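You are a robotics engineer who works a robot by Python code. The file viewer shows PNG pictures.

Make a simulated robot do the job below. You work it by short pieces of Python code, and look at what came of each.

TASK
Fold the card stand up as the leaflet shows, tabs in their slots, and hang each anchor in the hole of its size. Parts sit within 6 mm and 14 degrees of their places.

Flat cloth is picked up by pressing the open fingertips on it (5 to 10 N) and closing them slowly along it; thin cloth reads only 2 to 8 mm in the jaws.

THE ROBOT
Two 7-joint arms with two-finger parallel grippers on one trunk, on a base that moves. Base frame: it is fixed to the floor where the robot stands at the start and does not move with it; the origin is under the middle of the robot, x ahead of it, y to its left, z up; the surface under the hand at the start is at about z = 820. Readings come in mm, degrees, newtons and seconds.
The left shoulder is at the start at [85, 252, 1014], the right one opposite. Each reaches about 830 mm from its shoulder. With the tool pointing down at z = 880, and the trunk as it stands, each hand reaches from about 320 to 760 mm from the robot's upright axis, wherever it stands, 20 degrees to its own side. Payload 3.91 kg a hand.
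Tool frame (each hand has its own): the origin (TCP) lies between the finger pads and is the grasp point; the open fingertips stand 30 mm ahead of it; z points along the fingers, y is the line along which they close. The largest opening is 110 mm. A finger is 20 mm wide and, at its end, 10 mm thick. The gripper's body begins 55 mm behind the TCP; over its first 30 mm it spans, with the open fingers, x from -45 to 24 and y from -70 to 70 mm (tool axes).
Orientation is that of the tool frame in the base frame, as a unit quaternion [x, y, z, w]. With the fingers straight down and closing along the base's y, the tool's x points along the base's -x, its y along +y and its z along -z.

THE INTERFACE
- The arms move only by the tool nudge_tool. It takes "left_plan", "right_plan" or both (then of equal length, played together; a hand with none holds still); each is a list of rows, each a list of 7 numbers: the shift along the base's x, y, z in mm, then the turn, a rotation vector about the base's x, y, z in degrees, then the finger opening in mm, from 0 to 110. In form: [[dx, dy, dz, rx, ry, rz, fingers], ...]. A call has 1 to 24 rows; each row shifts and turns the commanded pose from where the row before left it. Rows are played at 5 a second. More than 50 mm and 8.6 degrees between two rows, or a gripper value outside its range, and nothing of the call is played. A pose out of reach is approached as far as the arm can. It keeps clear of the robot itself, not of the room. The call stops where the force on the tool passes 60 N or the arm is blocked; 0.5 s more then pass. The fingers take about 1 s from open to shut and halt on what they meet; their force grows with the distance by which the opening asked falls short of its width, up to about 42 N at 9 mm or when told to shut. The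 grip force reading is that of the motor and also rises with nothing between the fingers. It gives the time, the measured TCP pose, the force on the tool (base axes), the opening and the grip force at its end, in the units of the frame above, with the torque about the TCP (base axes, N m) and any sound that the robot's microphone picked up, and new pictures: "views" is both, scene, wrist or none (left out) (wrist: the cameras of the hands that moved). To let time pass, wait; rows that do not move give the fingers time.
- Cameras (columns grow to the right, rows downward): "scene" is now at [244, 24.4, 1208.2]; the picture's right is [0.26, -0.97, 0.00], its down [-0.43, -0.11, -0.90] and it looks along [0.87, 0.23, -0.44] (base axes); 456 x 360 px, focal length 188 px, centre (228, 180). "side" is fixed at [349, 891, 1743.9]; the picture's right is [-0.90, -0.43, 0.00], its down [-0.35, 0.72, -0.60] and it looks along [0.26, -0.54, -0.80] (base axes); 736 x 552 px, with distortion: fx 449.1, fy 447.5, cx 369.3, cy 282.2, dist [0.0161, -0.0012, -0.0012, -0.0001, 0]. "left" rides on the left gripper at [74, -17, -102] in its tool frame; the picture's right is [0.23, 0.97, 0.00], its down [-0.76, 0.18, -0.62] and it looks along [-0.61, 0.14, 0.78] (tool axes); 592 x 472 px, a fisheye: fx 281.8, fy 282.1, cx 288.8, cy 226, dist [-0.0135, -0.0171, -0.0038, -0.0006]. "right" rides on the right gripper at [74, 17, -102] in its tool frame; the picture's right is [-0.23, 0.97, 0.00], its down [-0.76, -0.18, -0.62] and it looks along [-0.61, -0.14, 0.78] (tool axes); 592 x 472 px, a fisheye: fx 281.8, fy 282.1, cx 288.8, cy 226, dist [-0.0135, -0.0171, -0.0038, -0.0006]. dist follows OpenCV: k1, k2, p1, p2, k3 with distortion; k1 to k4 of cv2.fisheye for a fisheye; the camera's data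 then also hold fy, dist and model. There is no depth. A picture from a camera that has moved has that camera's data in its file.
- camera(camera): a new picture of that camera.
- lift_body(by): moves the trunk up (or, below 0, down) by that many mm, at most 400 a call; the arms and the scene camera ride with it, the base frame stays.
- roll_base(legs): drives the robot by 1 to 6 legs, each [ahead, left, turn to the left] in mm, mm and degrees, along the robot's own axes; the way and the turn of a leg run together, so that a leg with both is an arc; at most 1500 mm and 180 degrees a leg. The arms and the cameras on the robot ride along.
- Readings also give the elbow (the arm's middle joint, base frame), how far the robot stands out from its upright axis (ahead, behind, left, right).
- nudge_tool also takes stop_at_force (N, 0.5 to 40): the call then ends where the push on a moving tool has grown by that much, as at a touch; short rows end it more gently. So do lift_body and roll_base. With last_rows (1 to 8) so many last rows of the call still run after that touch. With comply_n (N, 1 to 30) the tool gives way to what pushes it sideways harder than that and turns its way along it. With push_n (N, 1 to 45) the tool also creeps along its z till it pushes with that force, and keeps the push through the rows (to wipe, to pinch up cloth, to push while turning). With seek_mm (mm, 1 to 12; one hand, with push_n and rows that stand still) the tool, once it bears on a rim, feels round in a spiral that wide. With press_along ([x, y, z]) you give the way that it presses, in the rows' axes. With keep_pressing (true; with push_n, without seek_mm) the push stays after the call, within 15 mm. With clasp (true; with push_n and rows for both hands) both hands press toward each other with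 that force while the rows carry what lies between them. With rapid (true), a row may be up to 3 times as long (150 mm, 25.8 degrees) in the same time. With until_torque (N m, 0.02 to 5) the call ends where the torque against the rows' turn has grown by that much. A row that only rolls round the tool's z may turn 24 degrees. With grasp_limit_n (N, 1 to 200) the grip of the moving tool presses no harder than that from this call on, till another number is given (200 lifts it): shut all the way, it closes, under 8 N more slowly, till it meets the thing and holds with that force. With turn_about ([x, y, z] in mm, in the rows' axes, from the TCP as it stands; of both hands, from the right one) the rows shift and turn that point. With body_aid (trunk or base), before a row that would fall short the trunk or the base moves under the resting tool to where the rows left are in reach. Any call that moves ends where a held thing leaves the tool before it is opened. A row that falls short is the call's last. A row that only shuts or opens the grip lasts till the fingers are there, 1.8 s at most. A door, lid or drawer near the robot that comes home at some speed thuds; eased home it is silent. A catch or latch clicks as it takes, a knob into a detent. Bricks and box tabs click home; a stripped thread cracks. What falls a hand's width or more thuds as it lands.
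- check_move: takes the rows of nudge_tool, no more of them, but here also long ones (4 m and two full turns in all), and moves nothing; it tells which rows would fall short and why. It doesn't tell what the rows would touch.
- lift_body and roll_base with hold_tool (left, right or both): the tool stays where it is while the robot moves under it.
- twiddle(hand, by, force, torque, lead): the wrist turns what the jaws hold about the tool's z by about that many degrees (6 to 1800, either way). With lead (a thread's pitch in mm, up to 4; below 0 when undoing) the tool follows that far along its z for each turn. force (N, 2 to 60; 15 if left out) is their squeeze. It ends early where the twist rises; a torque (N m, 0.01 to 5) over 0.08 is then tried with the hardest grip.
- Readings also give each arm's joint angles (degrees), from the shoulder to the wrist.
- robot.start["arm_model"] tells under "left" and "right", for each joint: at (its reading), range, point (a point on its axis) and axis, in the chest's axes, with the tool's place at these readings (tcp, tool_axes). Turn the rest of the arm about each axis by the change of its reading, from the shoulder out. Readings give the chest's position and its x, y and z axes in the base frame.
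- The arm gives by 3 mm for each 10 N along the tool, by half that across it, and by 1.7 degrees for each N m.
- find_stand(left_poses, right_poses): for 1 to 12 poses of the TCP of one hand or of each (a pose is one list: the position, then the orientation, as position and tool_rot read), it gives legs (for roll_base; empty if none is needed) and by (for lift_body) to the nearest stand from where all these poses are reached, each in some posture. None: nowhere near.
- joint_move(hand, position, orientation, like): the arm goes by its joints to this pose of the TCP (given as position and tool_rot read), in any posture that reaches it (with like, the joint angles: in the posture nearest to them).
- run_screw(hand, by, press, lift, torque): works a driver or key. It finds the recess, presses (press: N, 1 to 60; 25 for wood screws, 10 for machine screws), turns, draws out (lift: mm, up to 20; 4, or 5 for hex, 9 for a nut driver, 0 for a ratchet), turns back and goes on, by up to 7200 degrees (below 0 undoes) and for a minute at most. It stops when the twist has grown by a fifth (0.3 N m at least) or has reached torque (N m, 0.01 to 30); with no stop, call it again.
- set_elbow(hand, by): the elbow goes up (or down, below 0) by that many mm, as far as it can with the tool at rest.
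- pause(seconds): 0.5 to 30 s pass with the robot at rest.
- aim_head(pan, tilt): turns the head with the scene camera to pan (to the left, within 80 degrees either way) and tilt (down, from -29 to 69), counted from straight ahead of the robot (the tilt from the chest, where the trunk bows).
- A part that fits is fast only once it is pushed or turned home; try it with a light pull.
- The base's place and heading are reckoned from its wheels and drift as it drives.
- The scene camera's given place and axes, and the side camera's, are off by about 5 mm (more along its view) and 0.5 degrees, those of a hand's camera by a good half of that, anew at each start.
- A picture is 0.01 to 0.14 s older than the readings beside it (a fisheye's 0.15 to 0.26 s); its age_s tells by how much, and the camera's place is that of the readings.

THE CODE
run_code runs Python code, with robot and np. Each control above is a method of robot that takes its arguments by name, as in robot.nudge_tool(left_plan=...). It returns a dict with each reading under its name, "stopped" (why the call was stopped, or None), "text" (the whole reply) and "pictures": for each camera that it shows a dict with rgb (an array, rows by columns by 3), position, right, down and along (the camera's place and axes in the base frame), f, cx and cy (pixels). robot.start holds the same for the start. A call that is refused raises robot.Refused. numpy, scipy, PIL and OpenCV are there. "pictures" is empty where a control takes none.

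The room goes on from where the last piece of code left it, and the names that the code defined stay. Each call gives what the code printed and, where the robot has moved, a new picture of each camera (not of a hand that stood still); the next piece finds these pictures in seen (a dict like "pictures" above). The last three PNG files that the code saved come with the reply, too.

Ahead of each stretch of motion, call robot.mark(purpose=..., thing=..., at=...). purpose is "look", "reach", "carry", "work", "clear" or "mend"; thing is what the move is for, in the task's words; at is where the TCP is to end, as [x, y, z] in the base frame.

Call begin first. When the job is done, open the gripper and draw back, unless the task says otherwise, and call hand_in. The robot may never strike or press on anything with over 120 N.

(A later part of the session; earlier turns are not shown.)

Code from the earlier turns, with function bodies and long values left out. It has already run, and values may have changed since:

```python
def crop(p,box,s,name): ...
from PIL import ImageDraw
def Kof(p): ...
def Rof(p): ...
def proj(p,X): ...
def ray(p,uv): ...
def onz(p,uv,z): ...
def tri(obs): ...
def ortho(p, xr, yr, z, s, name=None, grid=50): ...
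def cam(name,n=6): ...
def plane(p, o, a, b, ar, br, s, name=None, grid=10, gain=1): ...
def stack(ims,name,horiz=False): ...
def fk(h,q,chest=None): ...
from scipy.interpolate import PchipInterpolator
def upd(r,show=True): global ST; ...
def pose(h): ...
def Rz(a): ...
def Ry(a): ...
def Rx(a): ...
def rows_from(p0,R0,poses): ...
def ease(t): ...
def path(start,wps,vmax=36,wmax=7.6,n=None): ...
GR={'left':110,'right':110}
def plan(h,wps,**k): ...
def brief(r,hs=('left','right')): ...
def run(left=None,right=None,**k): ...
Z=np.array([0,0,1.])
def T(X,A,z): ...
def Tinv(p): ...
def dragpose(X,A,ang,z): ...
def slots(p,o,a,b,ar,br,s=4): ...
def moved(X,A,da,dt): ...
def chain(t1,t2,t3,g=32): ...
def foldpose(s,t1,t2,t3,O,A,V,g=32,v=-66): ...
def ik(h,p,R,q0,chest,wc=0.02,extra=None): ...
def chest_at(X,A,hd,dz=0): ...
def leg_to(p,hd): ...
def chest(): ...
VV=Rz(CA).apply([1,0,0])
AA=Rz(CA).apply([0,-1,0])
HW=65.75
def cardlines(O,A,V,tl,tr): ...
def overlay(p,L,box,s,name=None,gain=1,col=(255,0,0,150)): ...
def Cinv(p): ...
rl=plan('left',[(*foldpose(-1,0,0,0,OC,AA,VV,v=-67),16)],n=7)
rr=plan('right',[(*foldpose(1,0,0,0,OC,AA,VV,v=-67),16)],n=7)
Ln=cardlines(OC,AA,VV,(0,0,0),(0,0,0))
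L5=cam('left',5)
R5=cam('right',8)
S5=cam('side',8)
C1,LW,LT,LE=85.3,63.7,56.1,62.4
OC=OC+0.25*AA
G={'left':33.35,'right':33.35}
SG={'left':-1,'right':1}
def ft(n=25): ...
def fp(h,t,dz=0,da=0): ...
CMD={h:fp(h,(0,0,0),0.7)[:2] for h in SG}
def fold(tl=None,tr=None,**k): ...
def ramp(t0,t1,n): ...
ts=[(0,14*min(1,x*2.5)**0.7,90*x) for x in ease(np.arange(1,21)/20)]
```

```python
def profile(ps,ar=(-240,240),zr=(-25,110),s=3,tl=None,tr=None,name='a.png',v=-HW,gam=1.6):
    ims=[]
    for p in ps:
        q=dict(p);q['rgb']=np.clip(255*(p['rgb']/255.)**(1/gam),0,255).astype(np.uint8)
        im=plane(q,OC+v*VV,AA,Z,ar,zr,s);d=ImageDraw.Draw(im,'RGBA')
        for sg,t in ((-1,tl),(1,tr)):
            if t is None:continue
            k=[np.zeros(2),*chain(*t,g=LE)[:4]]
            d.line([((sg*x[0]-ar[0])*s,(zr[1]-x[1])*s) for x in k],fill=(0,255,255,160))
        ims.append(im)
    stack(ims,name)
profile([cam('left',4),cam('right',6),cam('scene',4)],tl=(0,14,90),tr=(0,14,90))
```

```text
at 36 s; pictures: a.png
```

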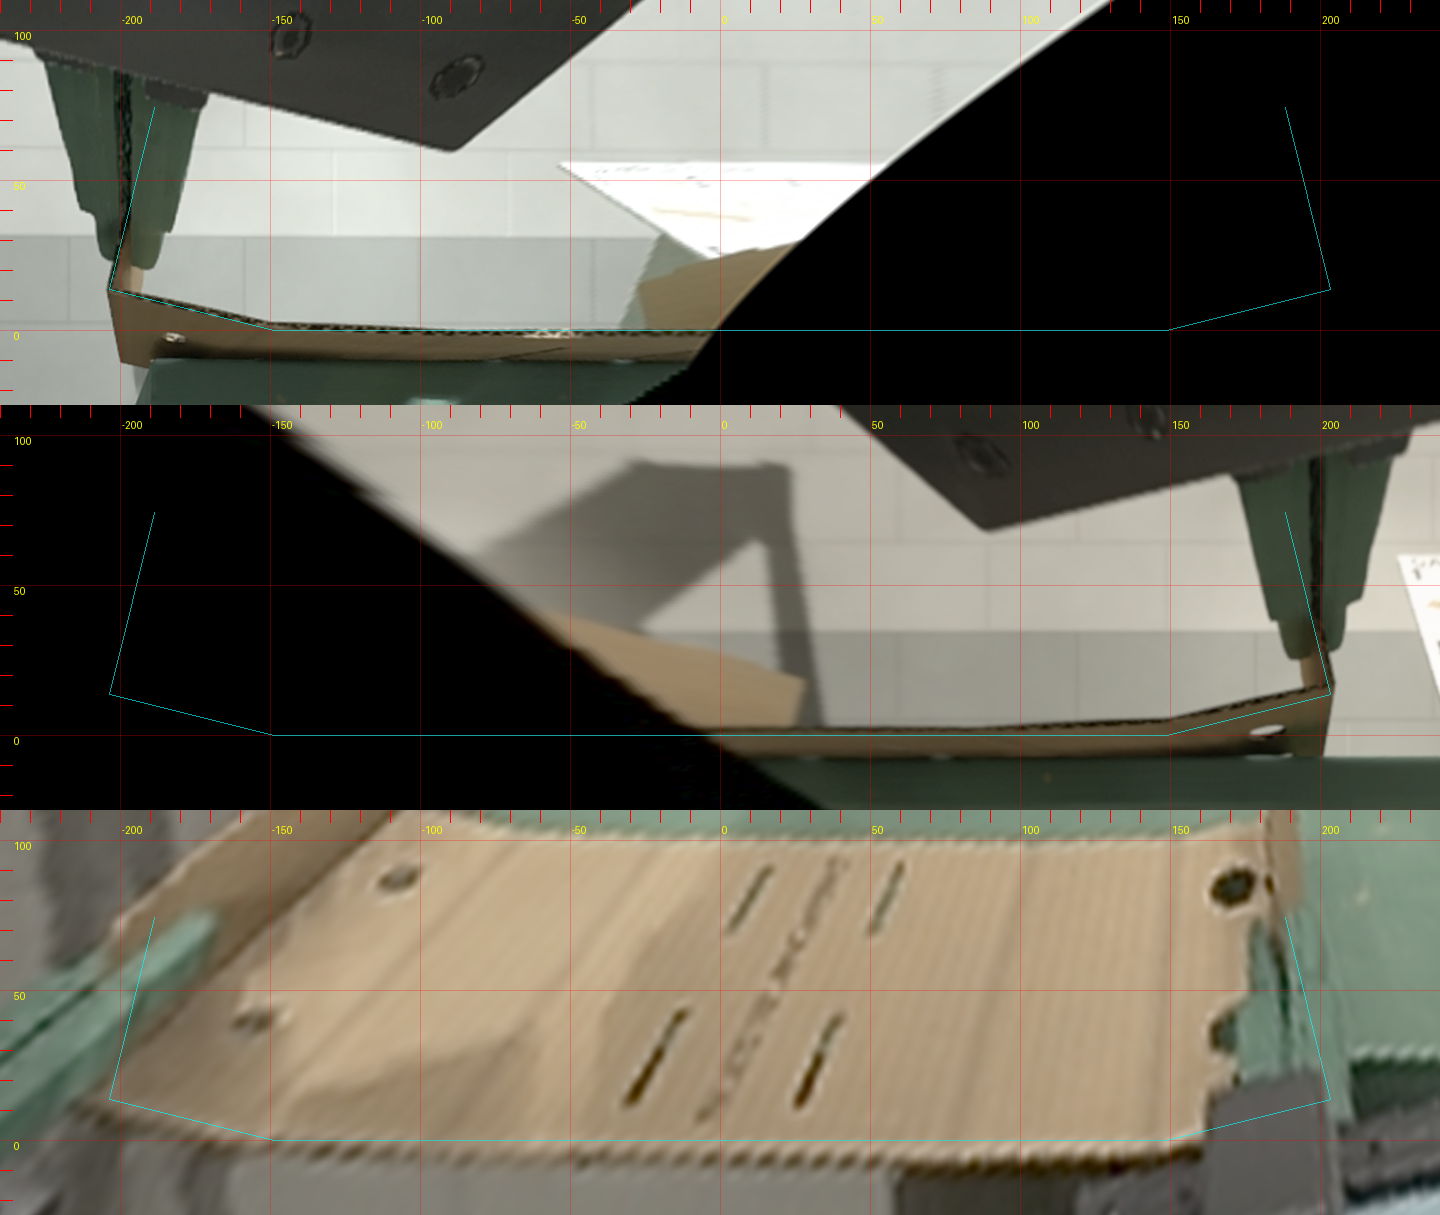

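```python
xs=ease(np.arange(1,21)/20)
f2=PchipInterpolator([0,0.55,1],[14,50,90]);f3=PchipInterpolator([0,0.55,1],[90,118,90])
ts=[(1.5*x,float(f2(x))-1.5*x,float(f3(x))) for x in xs]
robot.mark(purpose='work',thing='card stand',at=fp('left',ts[-1])[0].tolist())
rl=rows_from(*CMD['left'],[fp('left',t,0.5) for t in ts]);print(np.linalg.norm(np.array(rl)[:,3:6],axis=1))
if np.linalg.norm(np.array(rl)[:,3:6],axis=1).max()<24:
    ts+= [ts[-1]]*3
    r=fold([fp('left',t,0.5) for t in ts],[fp('right',t,0.5) for t in ts])
    profile([cam('left',4),cam('right',6),cam('scene',4)],tl=ts[-1],tr=ts[-1])
```

```text
[1.1 3.2 5.2 6.9 8.3 8.5 7.7 7.  6.3 5.7 5.2 4.2 3.2 2.2 1.3 0.5 0.  0.2 0.2 0.1]
t 40.9 stopped: None
left [130.5, 498.7, 878.6] [0.425, 0.564, 0.566, 0.425] F [-0.9, 1.4, 1.0] M [0.03, -0.02, -0.12] w 1.9 26.1 q [105.6, 54.6, -90.9, 115.8, -27.0, -47.5, 13.6] elbow [-323.2, 576.2, 940.8]
right [194.5, 278.2, 881.2] [-0.564, 0.427, -0.424, 0.566] F [1.2, -0.7, 0.3] M [0.03, -0.08, -0.12] w 2.4 26.0 q [85.2, 7.4, -74.0, 105.4, -40.9, -102.1, -17.5] elbow [135.8, -48.0, 803.9]
  >> left joints allow a turn about the tool's z of: [220.0, -300.0]
  >> right joints allow a turn about the tool's z of: [210.0, -180.0]
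left at [-114.6  -66.1   57.1] aim [-115.6  -66.5   58.3] rot err [ 0.1  0.1 -0.1]
right at [115.  -65.9  59.7] aim [115.6 -66.5  58.3] rot err [-0.   0.3 -0.1]
at 41 s; pictures: scene, right, left, side, a.png
```

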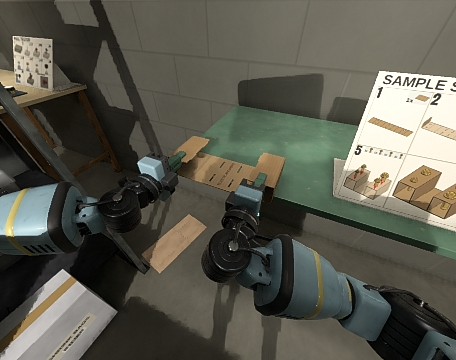

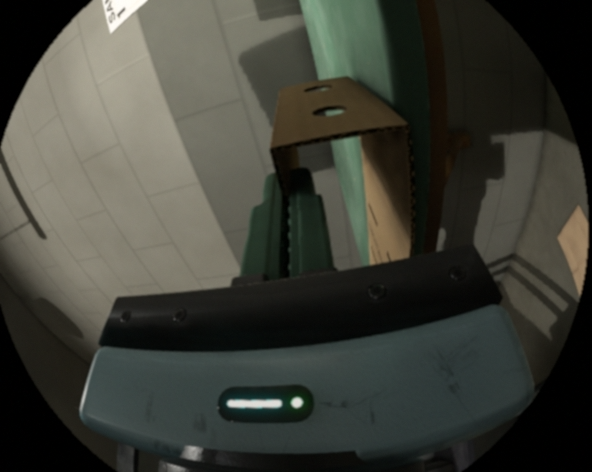

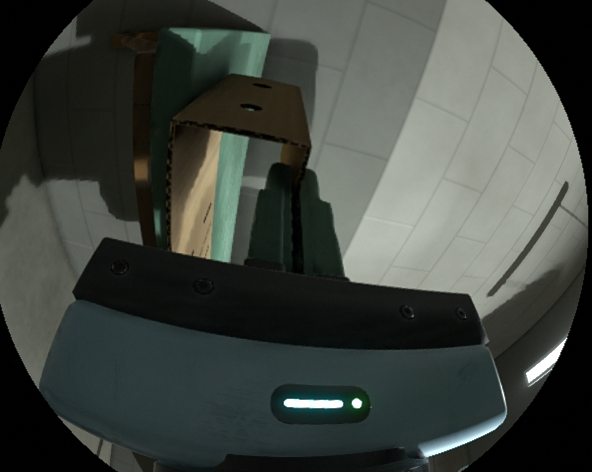

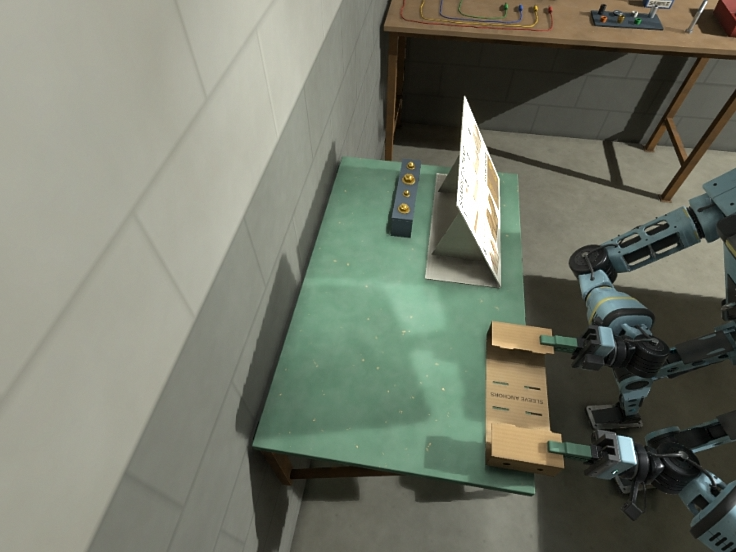

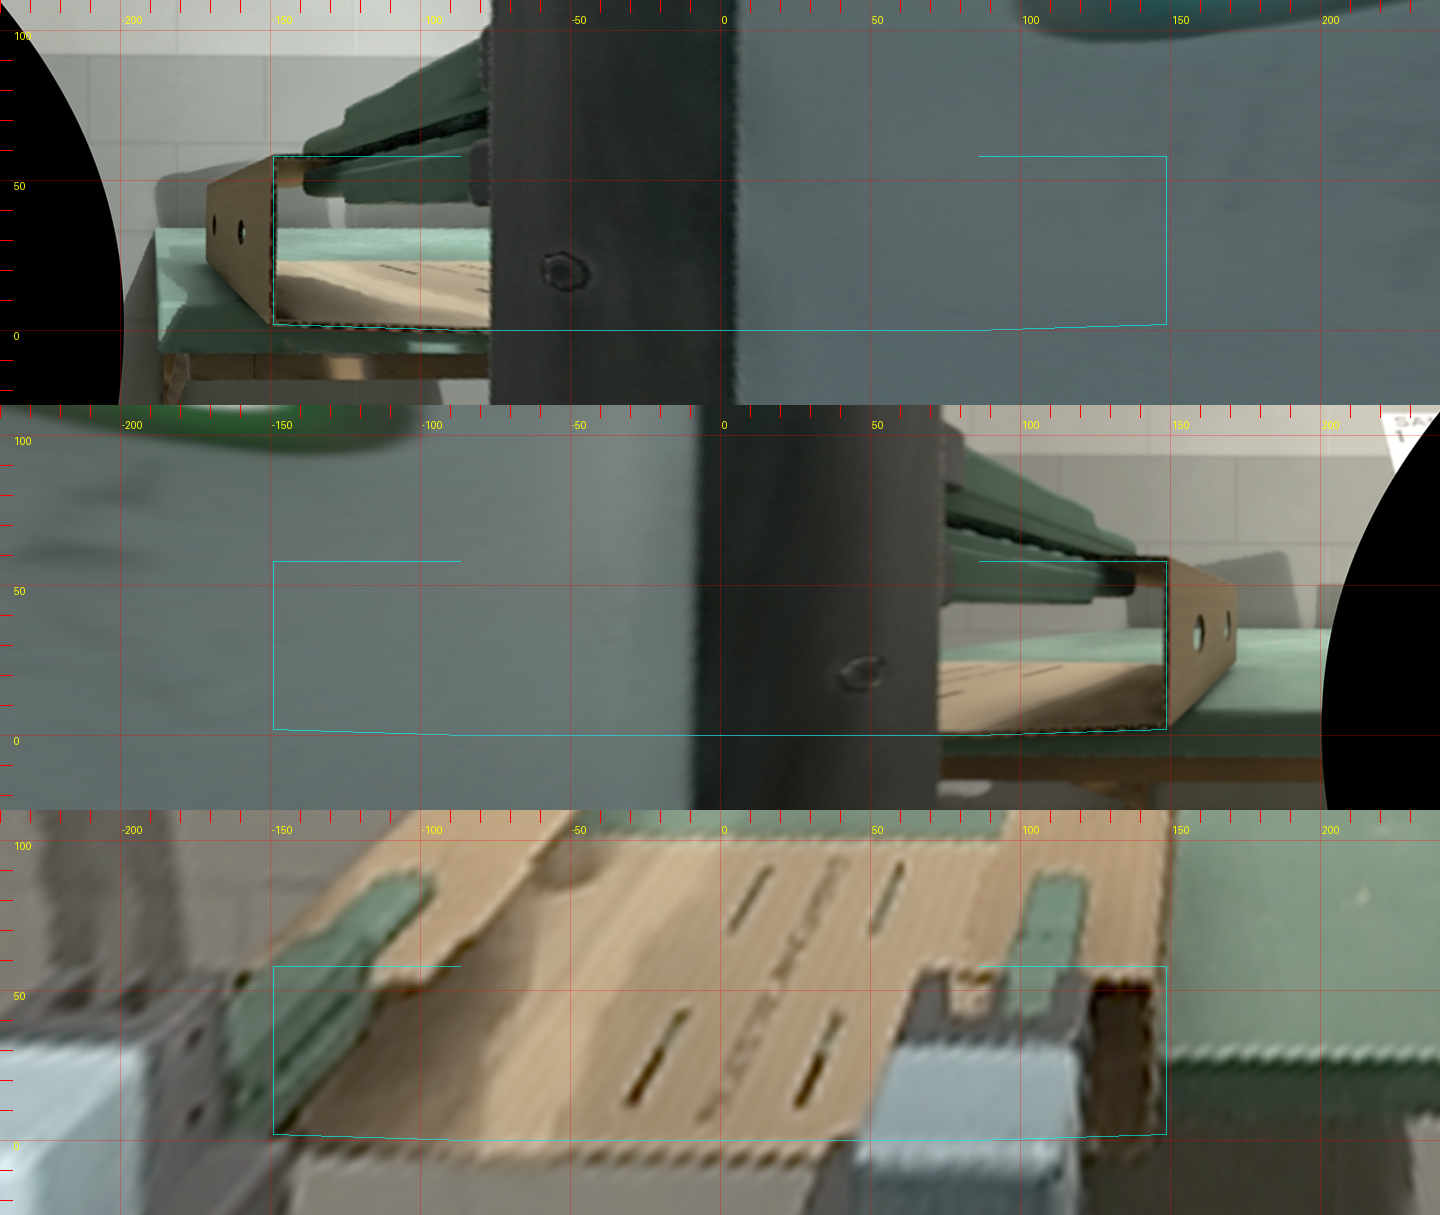

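```python
TR=ts[-1]
ts=ramp(ts[-1],(80,90,90),16)
robot.mark(purpose='work',thing='card stand',at=fp('left',(90,90,90))[0].tolist())
print(robot.check_move(left_plan=rows_from(*CMD['left'],[fp('left',t,0.5) for t in ts+[(92,90,90)]]))['text'])
ts+=[ts[-1]]*3
r=fold([fp('left',t,0.5) for t in ts]);brief(r,['right'])
L6=cam('left',4);R6=cam('right',6);C6=cam('scene',4);S6=cam('side',6)
profile([L6,R6,C6],ar=(-130,170),zr=(-15,90),s=4.5,tl=ts[-1],tr=TR)
stack([plane(q,OC+1.5*Z,AA,VV,(-130,170),(-80,80),4) for q in (L6,S6)],'b.png')
```

```text
every row is in reach
t 44.8 stopped: None
left [152.8, 420.6, 862.2] [0.688, 0.16, 0.707, -0.037] F [-1.0, 0.5, 0.3] M [-0.03, -0.11, -0.04] w 1.9 25.2 q [123.4, 39.8, -116.5, 117.2, -25.4, -66.9, -54.1] elbow [-235.5, 558.1, 995.4]
  >> left joints allow a turn about the tool's z of: [140.0, -360.0]
left at [-33.4 -66.4  40.7] aim [-35.3 -66.5  40.1] rot err [ 0.1 -0.1 -0.1]
t 44.8 stopped: None
right [194.6, 278.2, 881.0] [-0.565, 0.427, -0.424, 0.565] F [1.4, -1.3, 0.4] M [-0.03, -0.01, -0.13] w 2.4 26.4 q [85.3, 7.3, -73.9, 105.5, -40.9, -102.2, -17.6] elbow [133.0, -49.1, 805.1]
  >> left joints allow a turn about the tool's z of: [140.0, -360.0]
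at 45 s; pictures: scene, left, side, a.png, b.png
```

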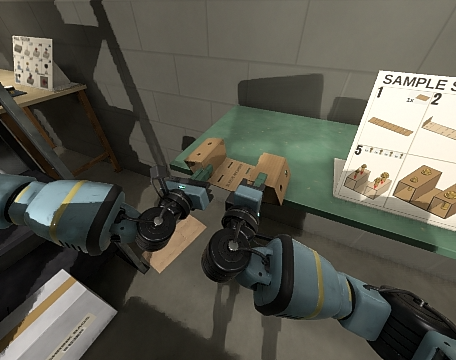

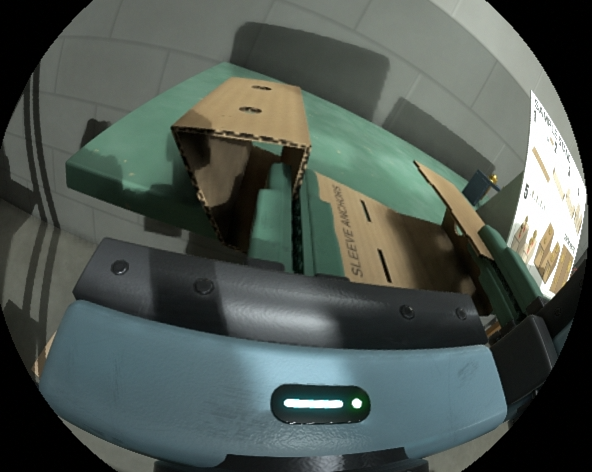

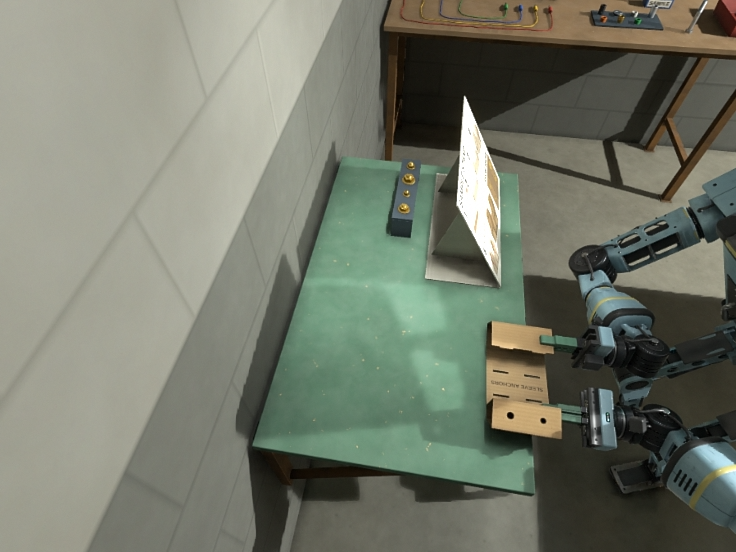

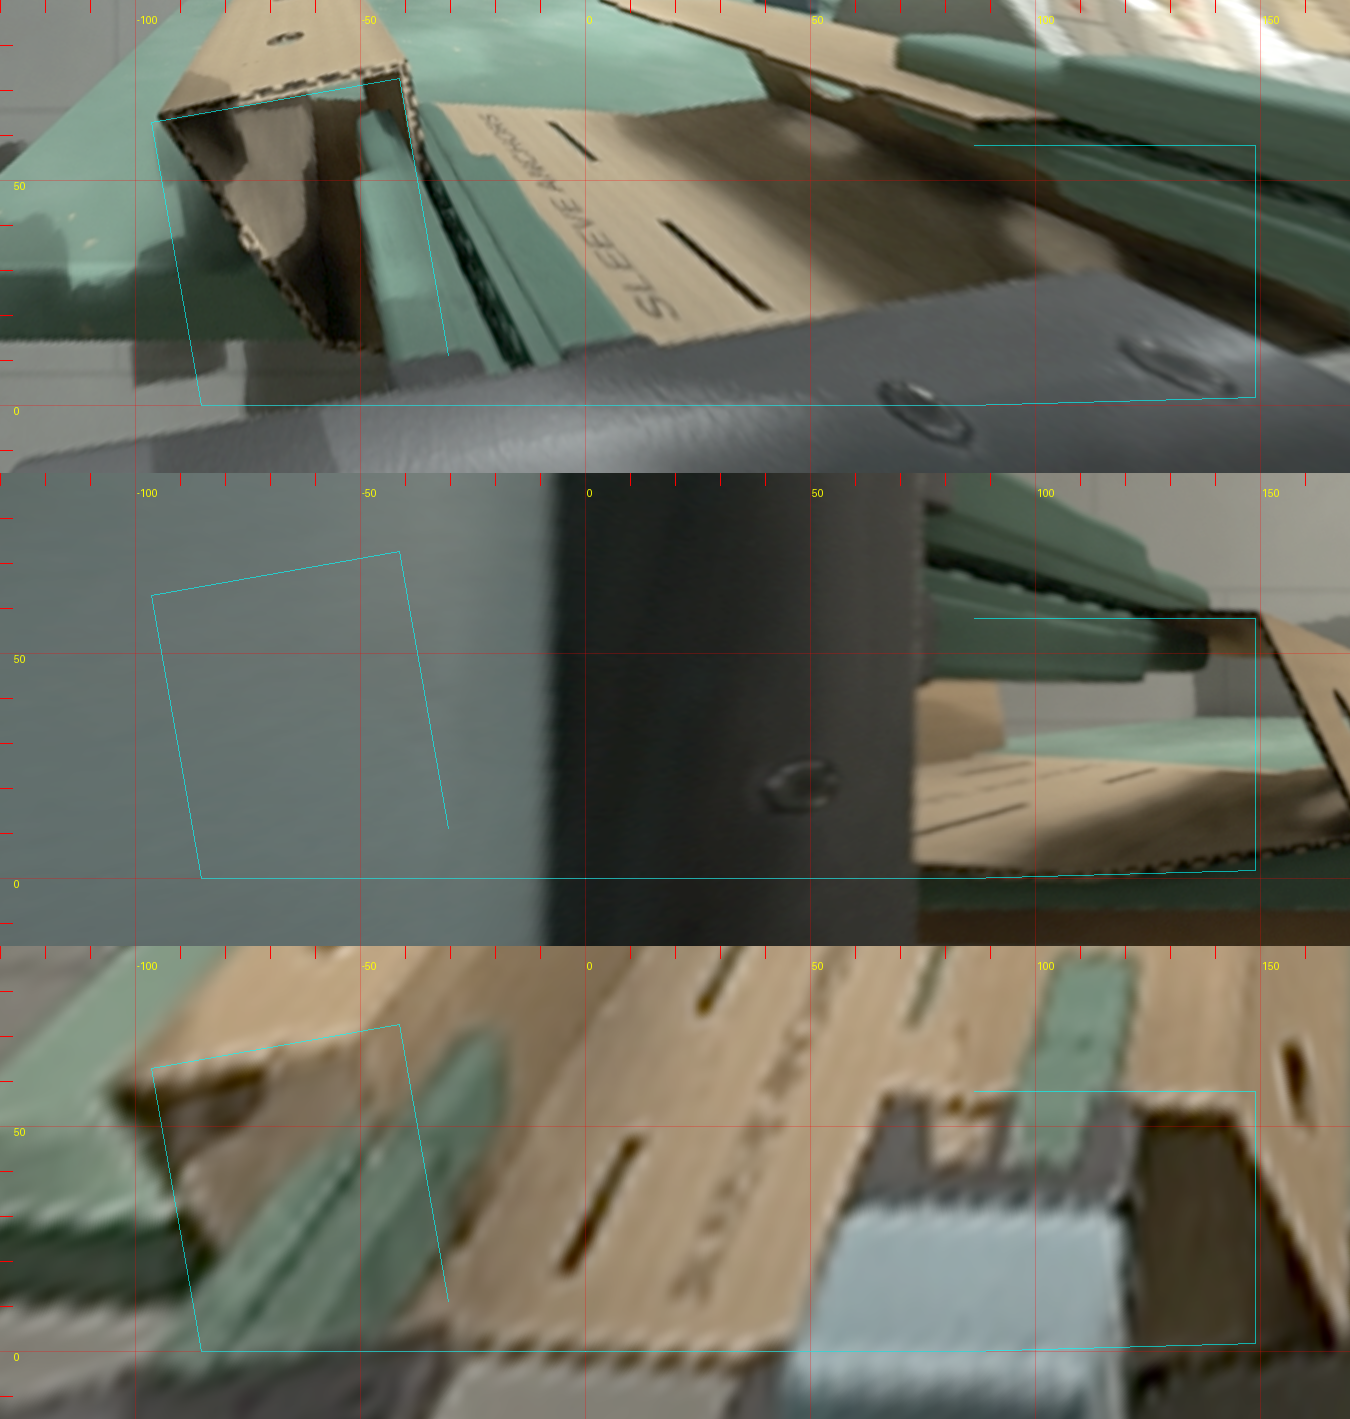

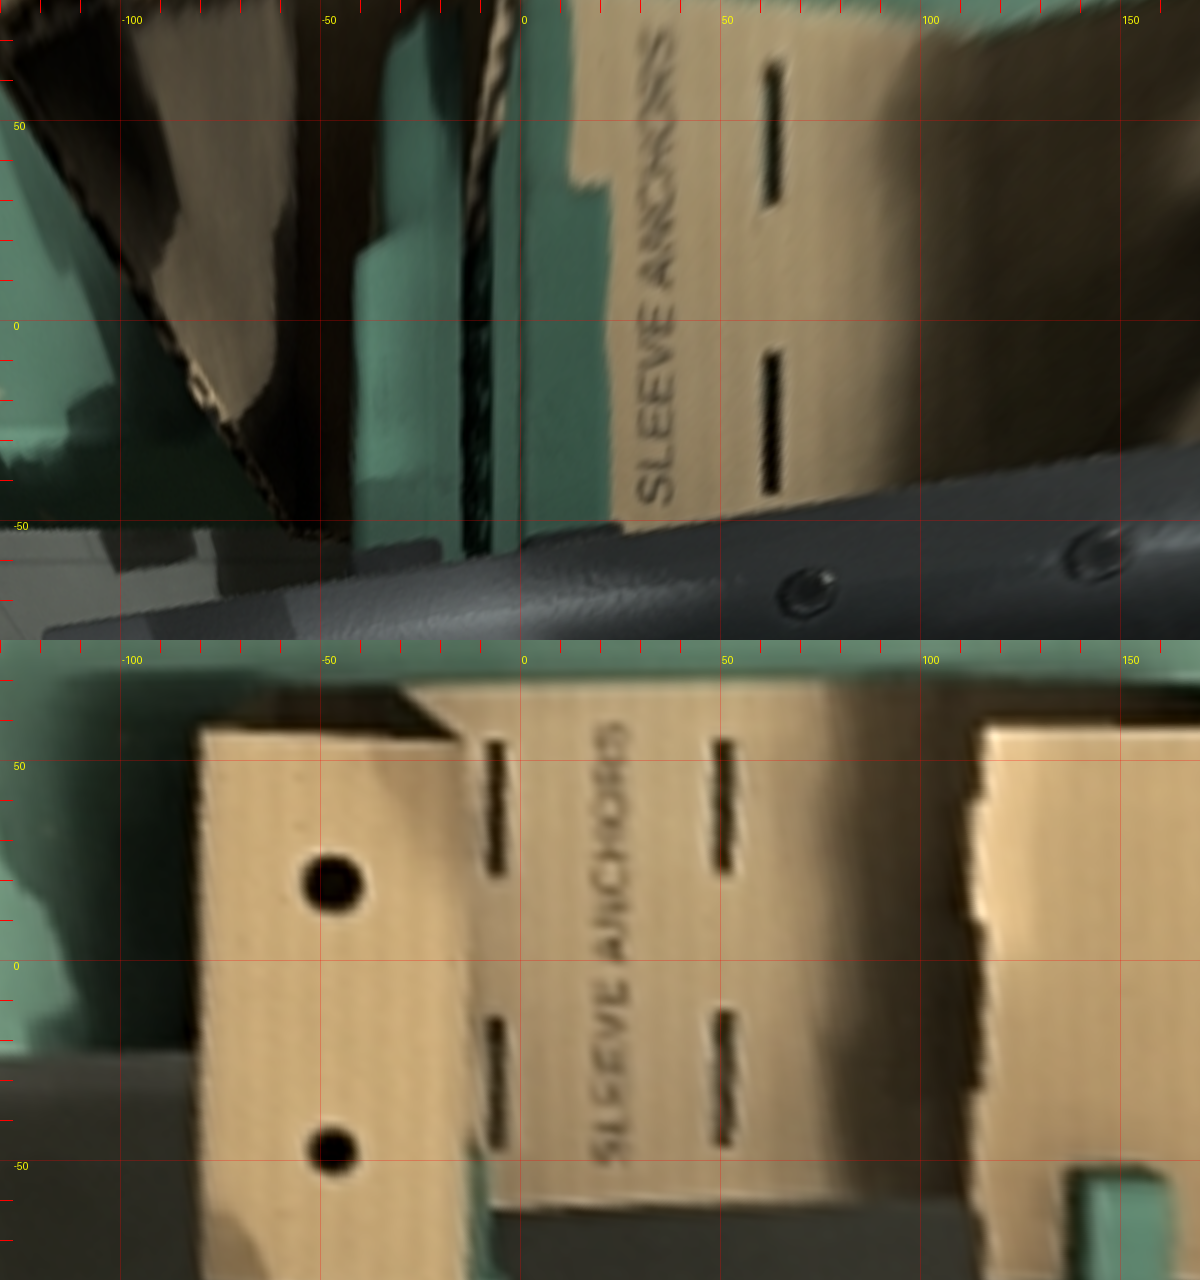

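```python
p,R=pose('right')
robot.mark(purpose='reach',thing='card stand base',at=(OC+100*AA-72*VV).tolist())
rows=[[0,0,0,0,0,0,20],[0,0,0,0,0,0,36]];GR['right']=36
rows+=plan('right',[(p-36*VV+6*AA+4*Z,R,40),(p-52*VV+16*AA-12*Z,Rz(10)*R,36)],vmax=16)
r=run(right=rows);brief(r,['left'])
L6=cam('left',4);R6=cam('right',6);C6=cam('scene',4);S6=cam('side',6)
profile([L6,R6],ar=(-110,220),zr=(-15,110),s=4.3)
stack([plane(q,OC+1.5*Z,AA,VV,(-110,220),(-80,80),4) for q in (L6,S6)],'b.png')
```

```text
t 47.5 stopped: None
right [147.7, 248.5, 867.8] [-0.6, 0.373, -0.373, 0.602] F [0.0, 0.7, -0.1] M [-0.01, 0.02, -0.02] w 36.0 0.0 q [74.1, 11.7, -72.1, 119.0, -46.8, -94.5, -23.9] elbow [105.5, -92.4, 761.6]
  >> right joints allow a turn about the tool's z of: [190.0, -180.0]
t 47.5 stopped: None
left [153.2, 420.5, 862.3] [0.689, 0.16, 0.706, -0.037] F [0.1, -0.5, -0.1] M [-0.08, -0.03, 0.02] w 1.9 25.7 q [123.4, 39.8, -116.4, 117.2, -25.3, -67.0, -54.1] elbow [-235.5, 558.1, 995.4]
  >> right joints allow a turn about the tool's z of: [190.0, -180.0]
at 48 s; pictures: scene, right, side, a.png, b.png
```

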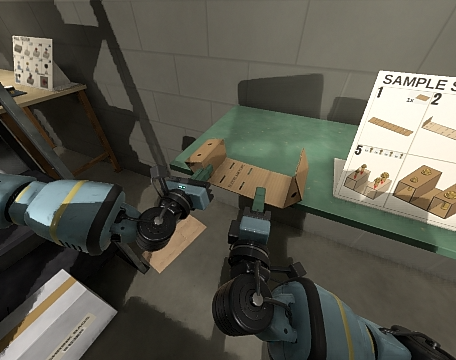

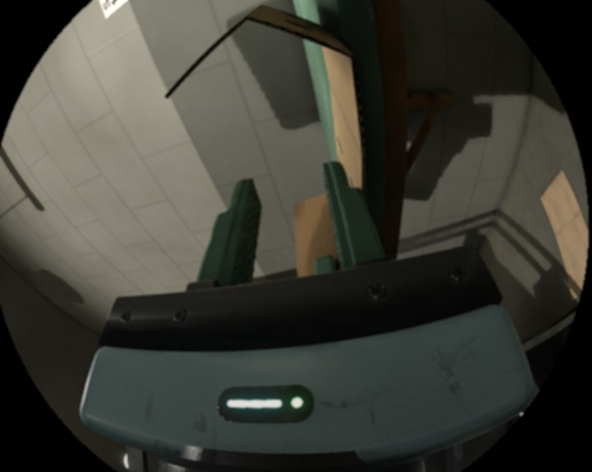

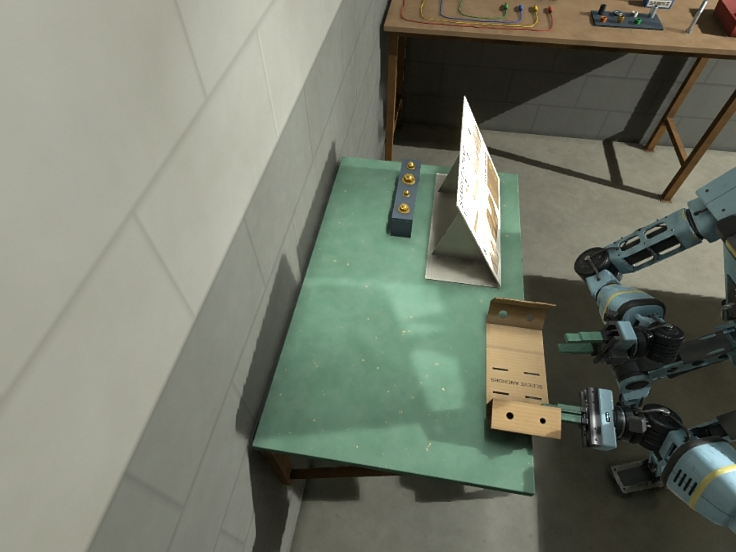

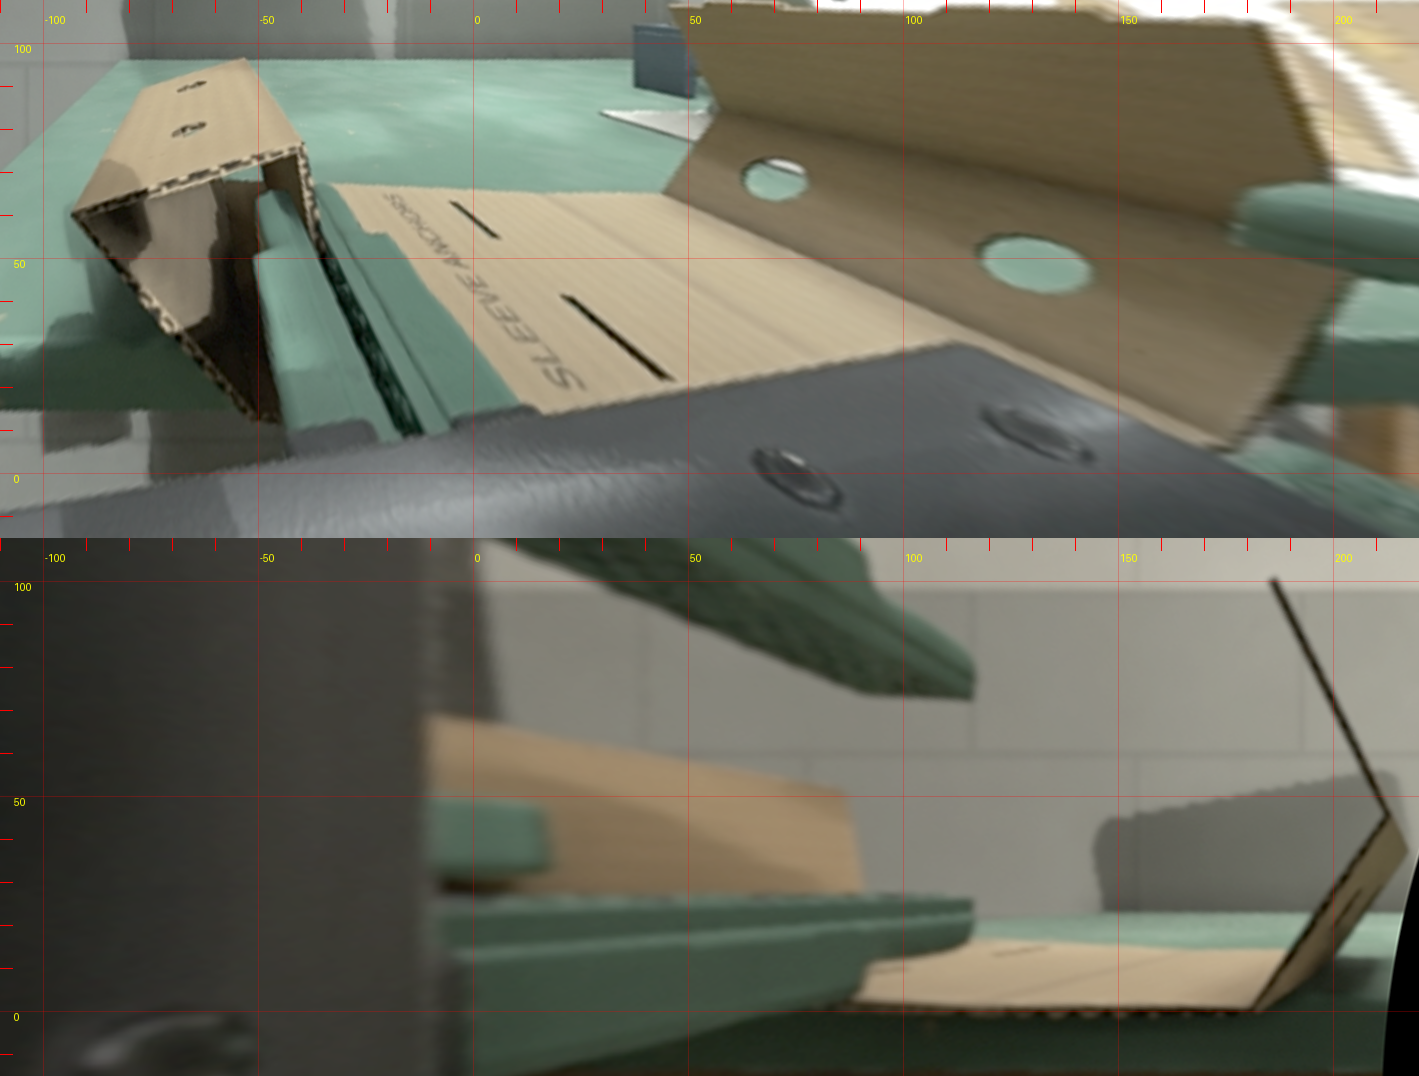

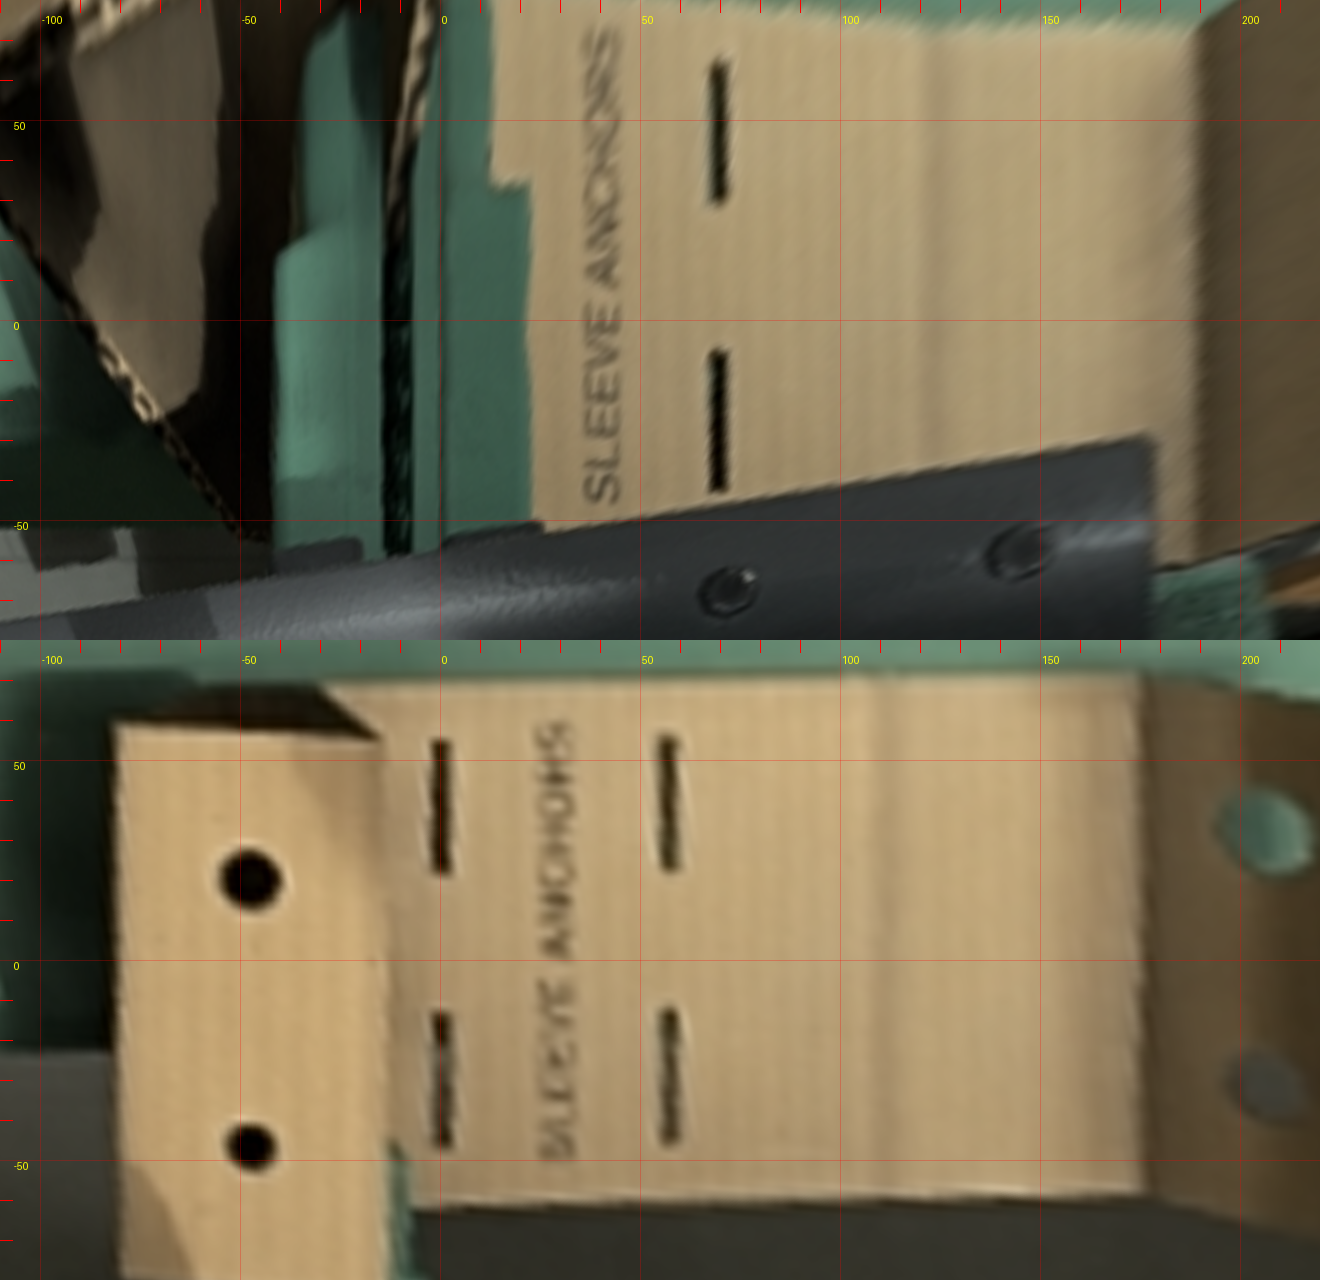

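```python
Rb=Rz(28)*fp('right',(0,90,90))[1];zb=Rb.apply([0,0,1]);tip=OC+101*AA-43*VV+0.0*Z
pg=tip-30*zb
w=[(pg-44*zb+8*Z,Rz(-3)*Rb,30),(pg-30*zb,Rb,24),(pg,Rb,16)]
rr=rows_from(*pose('right'),w+[w[-1]]);rl=rows_from(*pose('left'),[(*pose('left'),0)]*3+[fp('left',(90,90,90),0,36)])
ck=robot.check_move(left_plan=rl,right_plan=rr)['text'];print(ck)
if 'every row' in ck:
    robot.mark(purpose='reach',thing='card stand base',at=pg.tolist())
    r=run(right=plan('right',w,vmax=20,wmax=6));print(Cinv(pose('right')[0]),Cinv(pg))
    R6=cam('right',4);profile([R6],ar=(-110,220),zr=(-25,80),s=4.3)
```

```text
every row is in reach
t 49.4 stopped: None
right [192.0, 277.3, 822.0] [0.651, -0.277, 0.275, -0.651] F [-0.3, -1.1, 0.2] M [-0.01, 0.06, 0.0] w 17.2 0.0 q [76.4, 23.0, -72.5, 113.2, -37.8, -67.3, -12.2] elbow [144.8, -147.2, 780.2]
  >> right joints allow a turn about the tool's z of: [170.0, -230.0]
[115.2 -68.6   0.5] [115.1 -69.5   0. ]
at 49 s; pictures: scene, right, side, a.png
```

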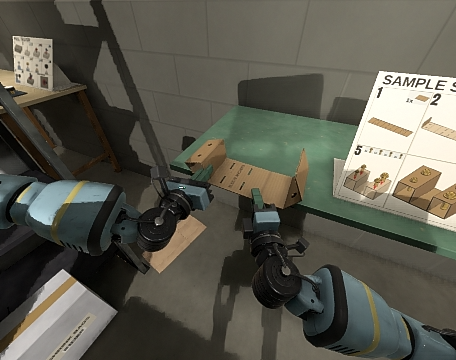

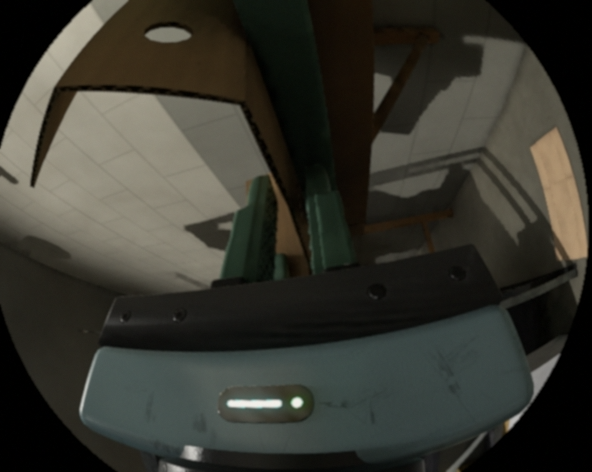

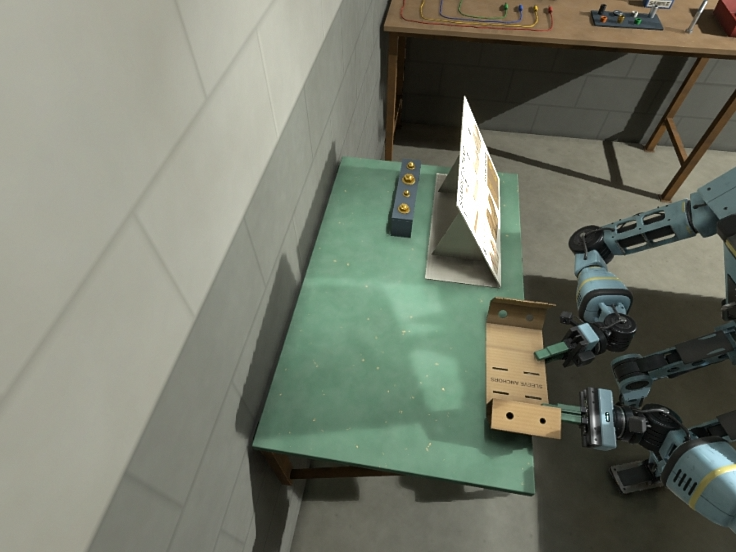

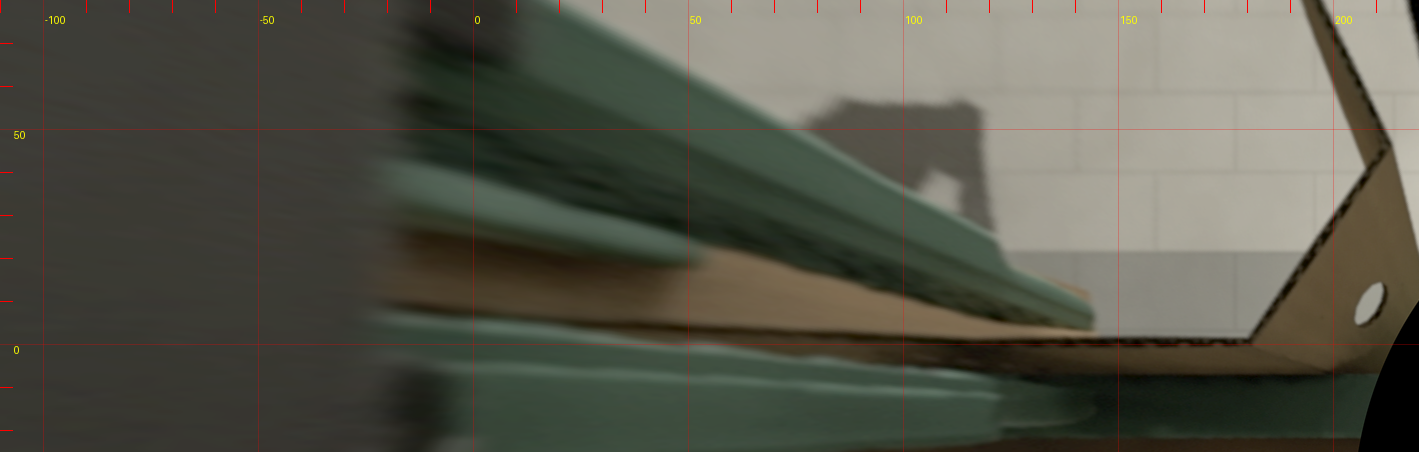

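```python
r=run(right=[[0,0,0,0,0,0,0]]*2,grasp_limit_n=36)
DA=33.0
robot.mark(purpose='work',thing='card stand',at=fp('left',(90,90,90),0,DA)[0].tolist())
ps=path((*CMD['left'],0),[fp('left',(82,90,90),0,DA-1.5)],n=8)
r=fold(ps+[ps[-1]]*3);brief(r,['right'])
L6=cam('left',4);R6=cam('right',6);S6=cam('side',6)
OC=OC+DA*AA
profile([L6,R6],ar=(-120,120),zr=(-15,90),s=5.5,tl=(82,90,90),tr=(0,55,61))
stack([plane(q,OC+1.5*Z,AA,VV,(-120,160),(-80,80),4.5) for q in (L6,S6)],'b.png')
```

```text
t 50.1 stopped: None
right [191.9, 277.3, 822.4] [-0.65, 0.277, -0.273, 0.653] F [-0.2, -0.9, -0.1] M [0.13, -0.01, 0.03] w 2.5 42.1 q [76.3, 23.1, -72.5, 113.3, -38.0, -67.1, -12.0] elbow [143.1, -152.5, 783.7]
  >> right joints allow a turn about the tool's z of: [170.0, -230.0]
t 52.4 stopped: None
left [162.6, 390.2, 859.6] [0.692, 0.151, 0.704, -0.049] F [-1.2, 0.8, -0.3] M [-0.07, -0.06, 0.0] w 1.9 25.9 q [121.9, 34.9, -115.4, 116.9, -23.5, -71.3, -57.6] elbow [-210.5, 545.0, 985.8]
  >> left joints allow a turn about the tool's z of: [140.0, -350.0]
left at [ -1.4 -65.4  38.1] aim [ -2.5 -66.5  37.9] rot err [-0.2 -0.3  0.1]
t 52.4 stopped: None
right [191.5, 277.7, 821.6] [-0.65, 0.278, -0.274, 0.652] F [0.3, -1.2, 0.3] M [0.06, 0.0, -0.03] w 2.3 42.0 q [76.3, 22.9, -72.5, 113.1, -38.1, -67.2, -12.0] elbow [143.2, -147.0, 783.8]
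  >> left joints allow a turn about the tool's z of: [140.0, -350.0]
at 52 s; pictures: scene, right, left, side, a.png, b.png
```

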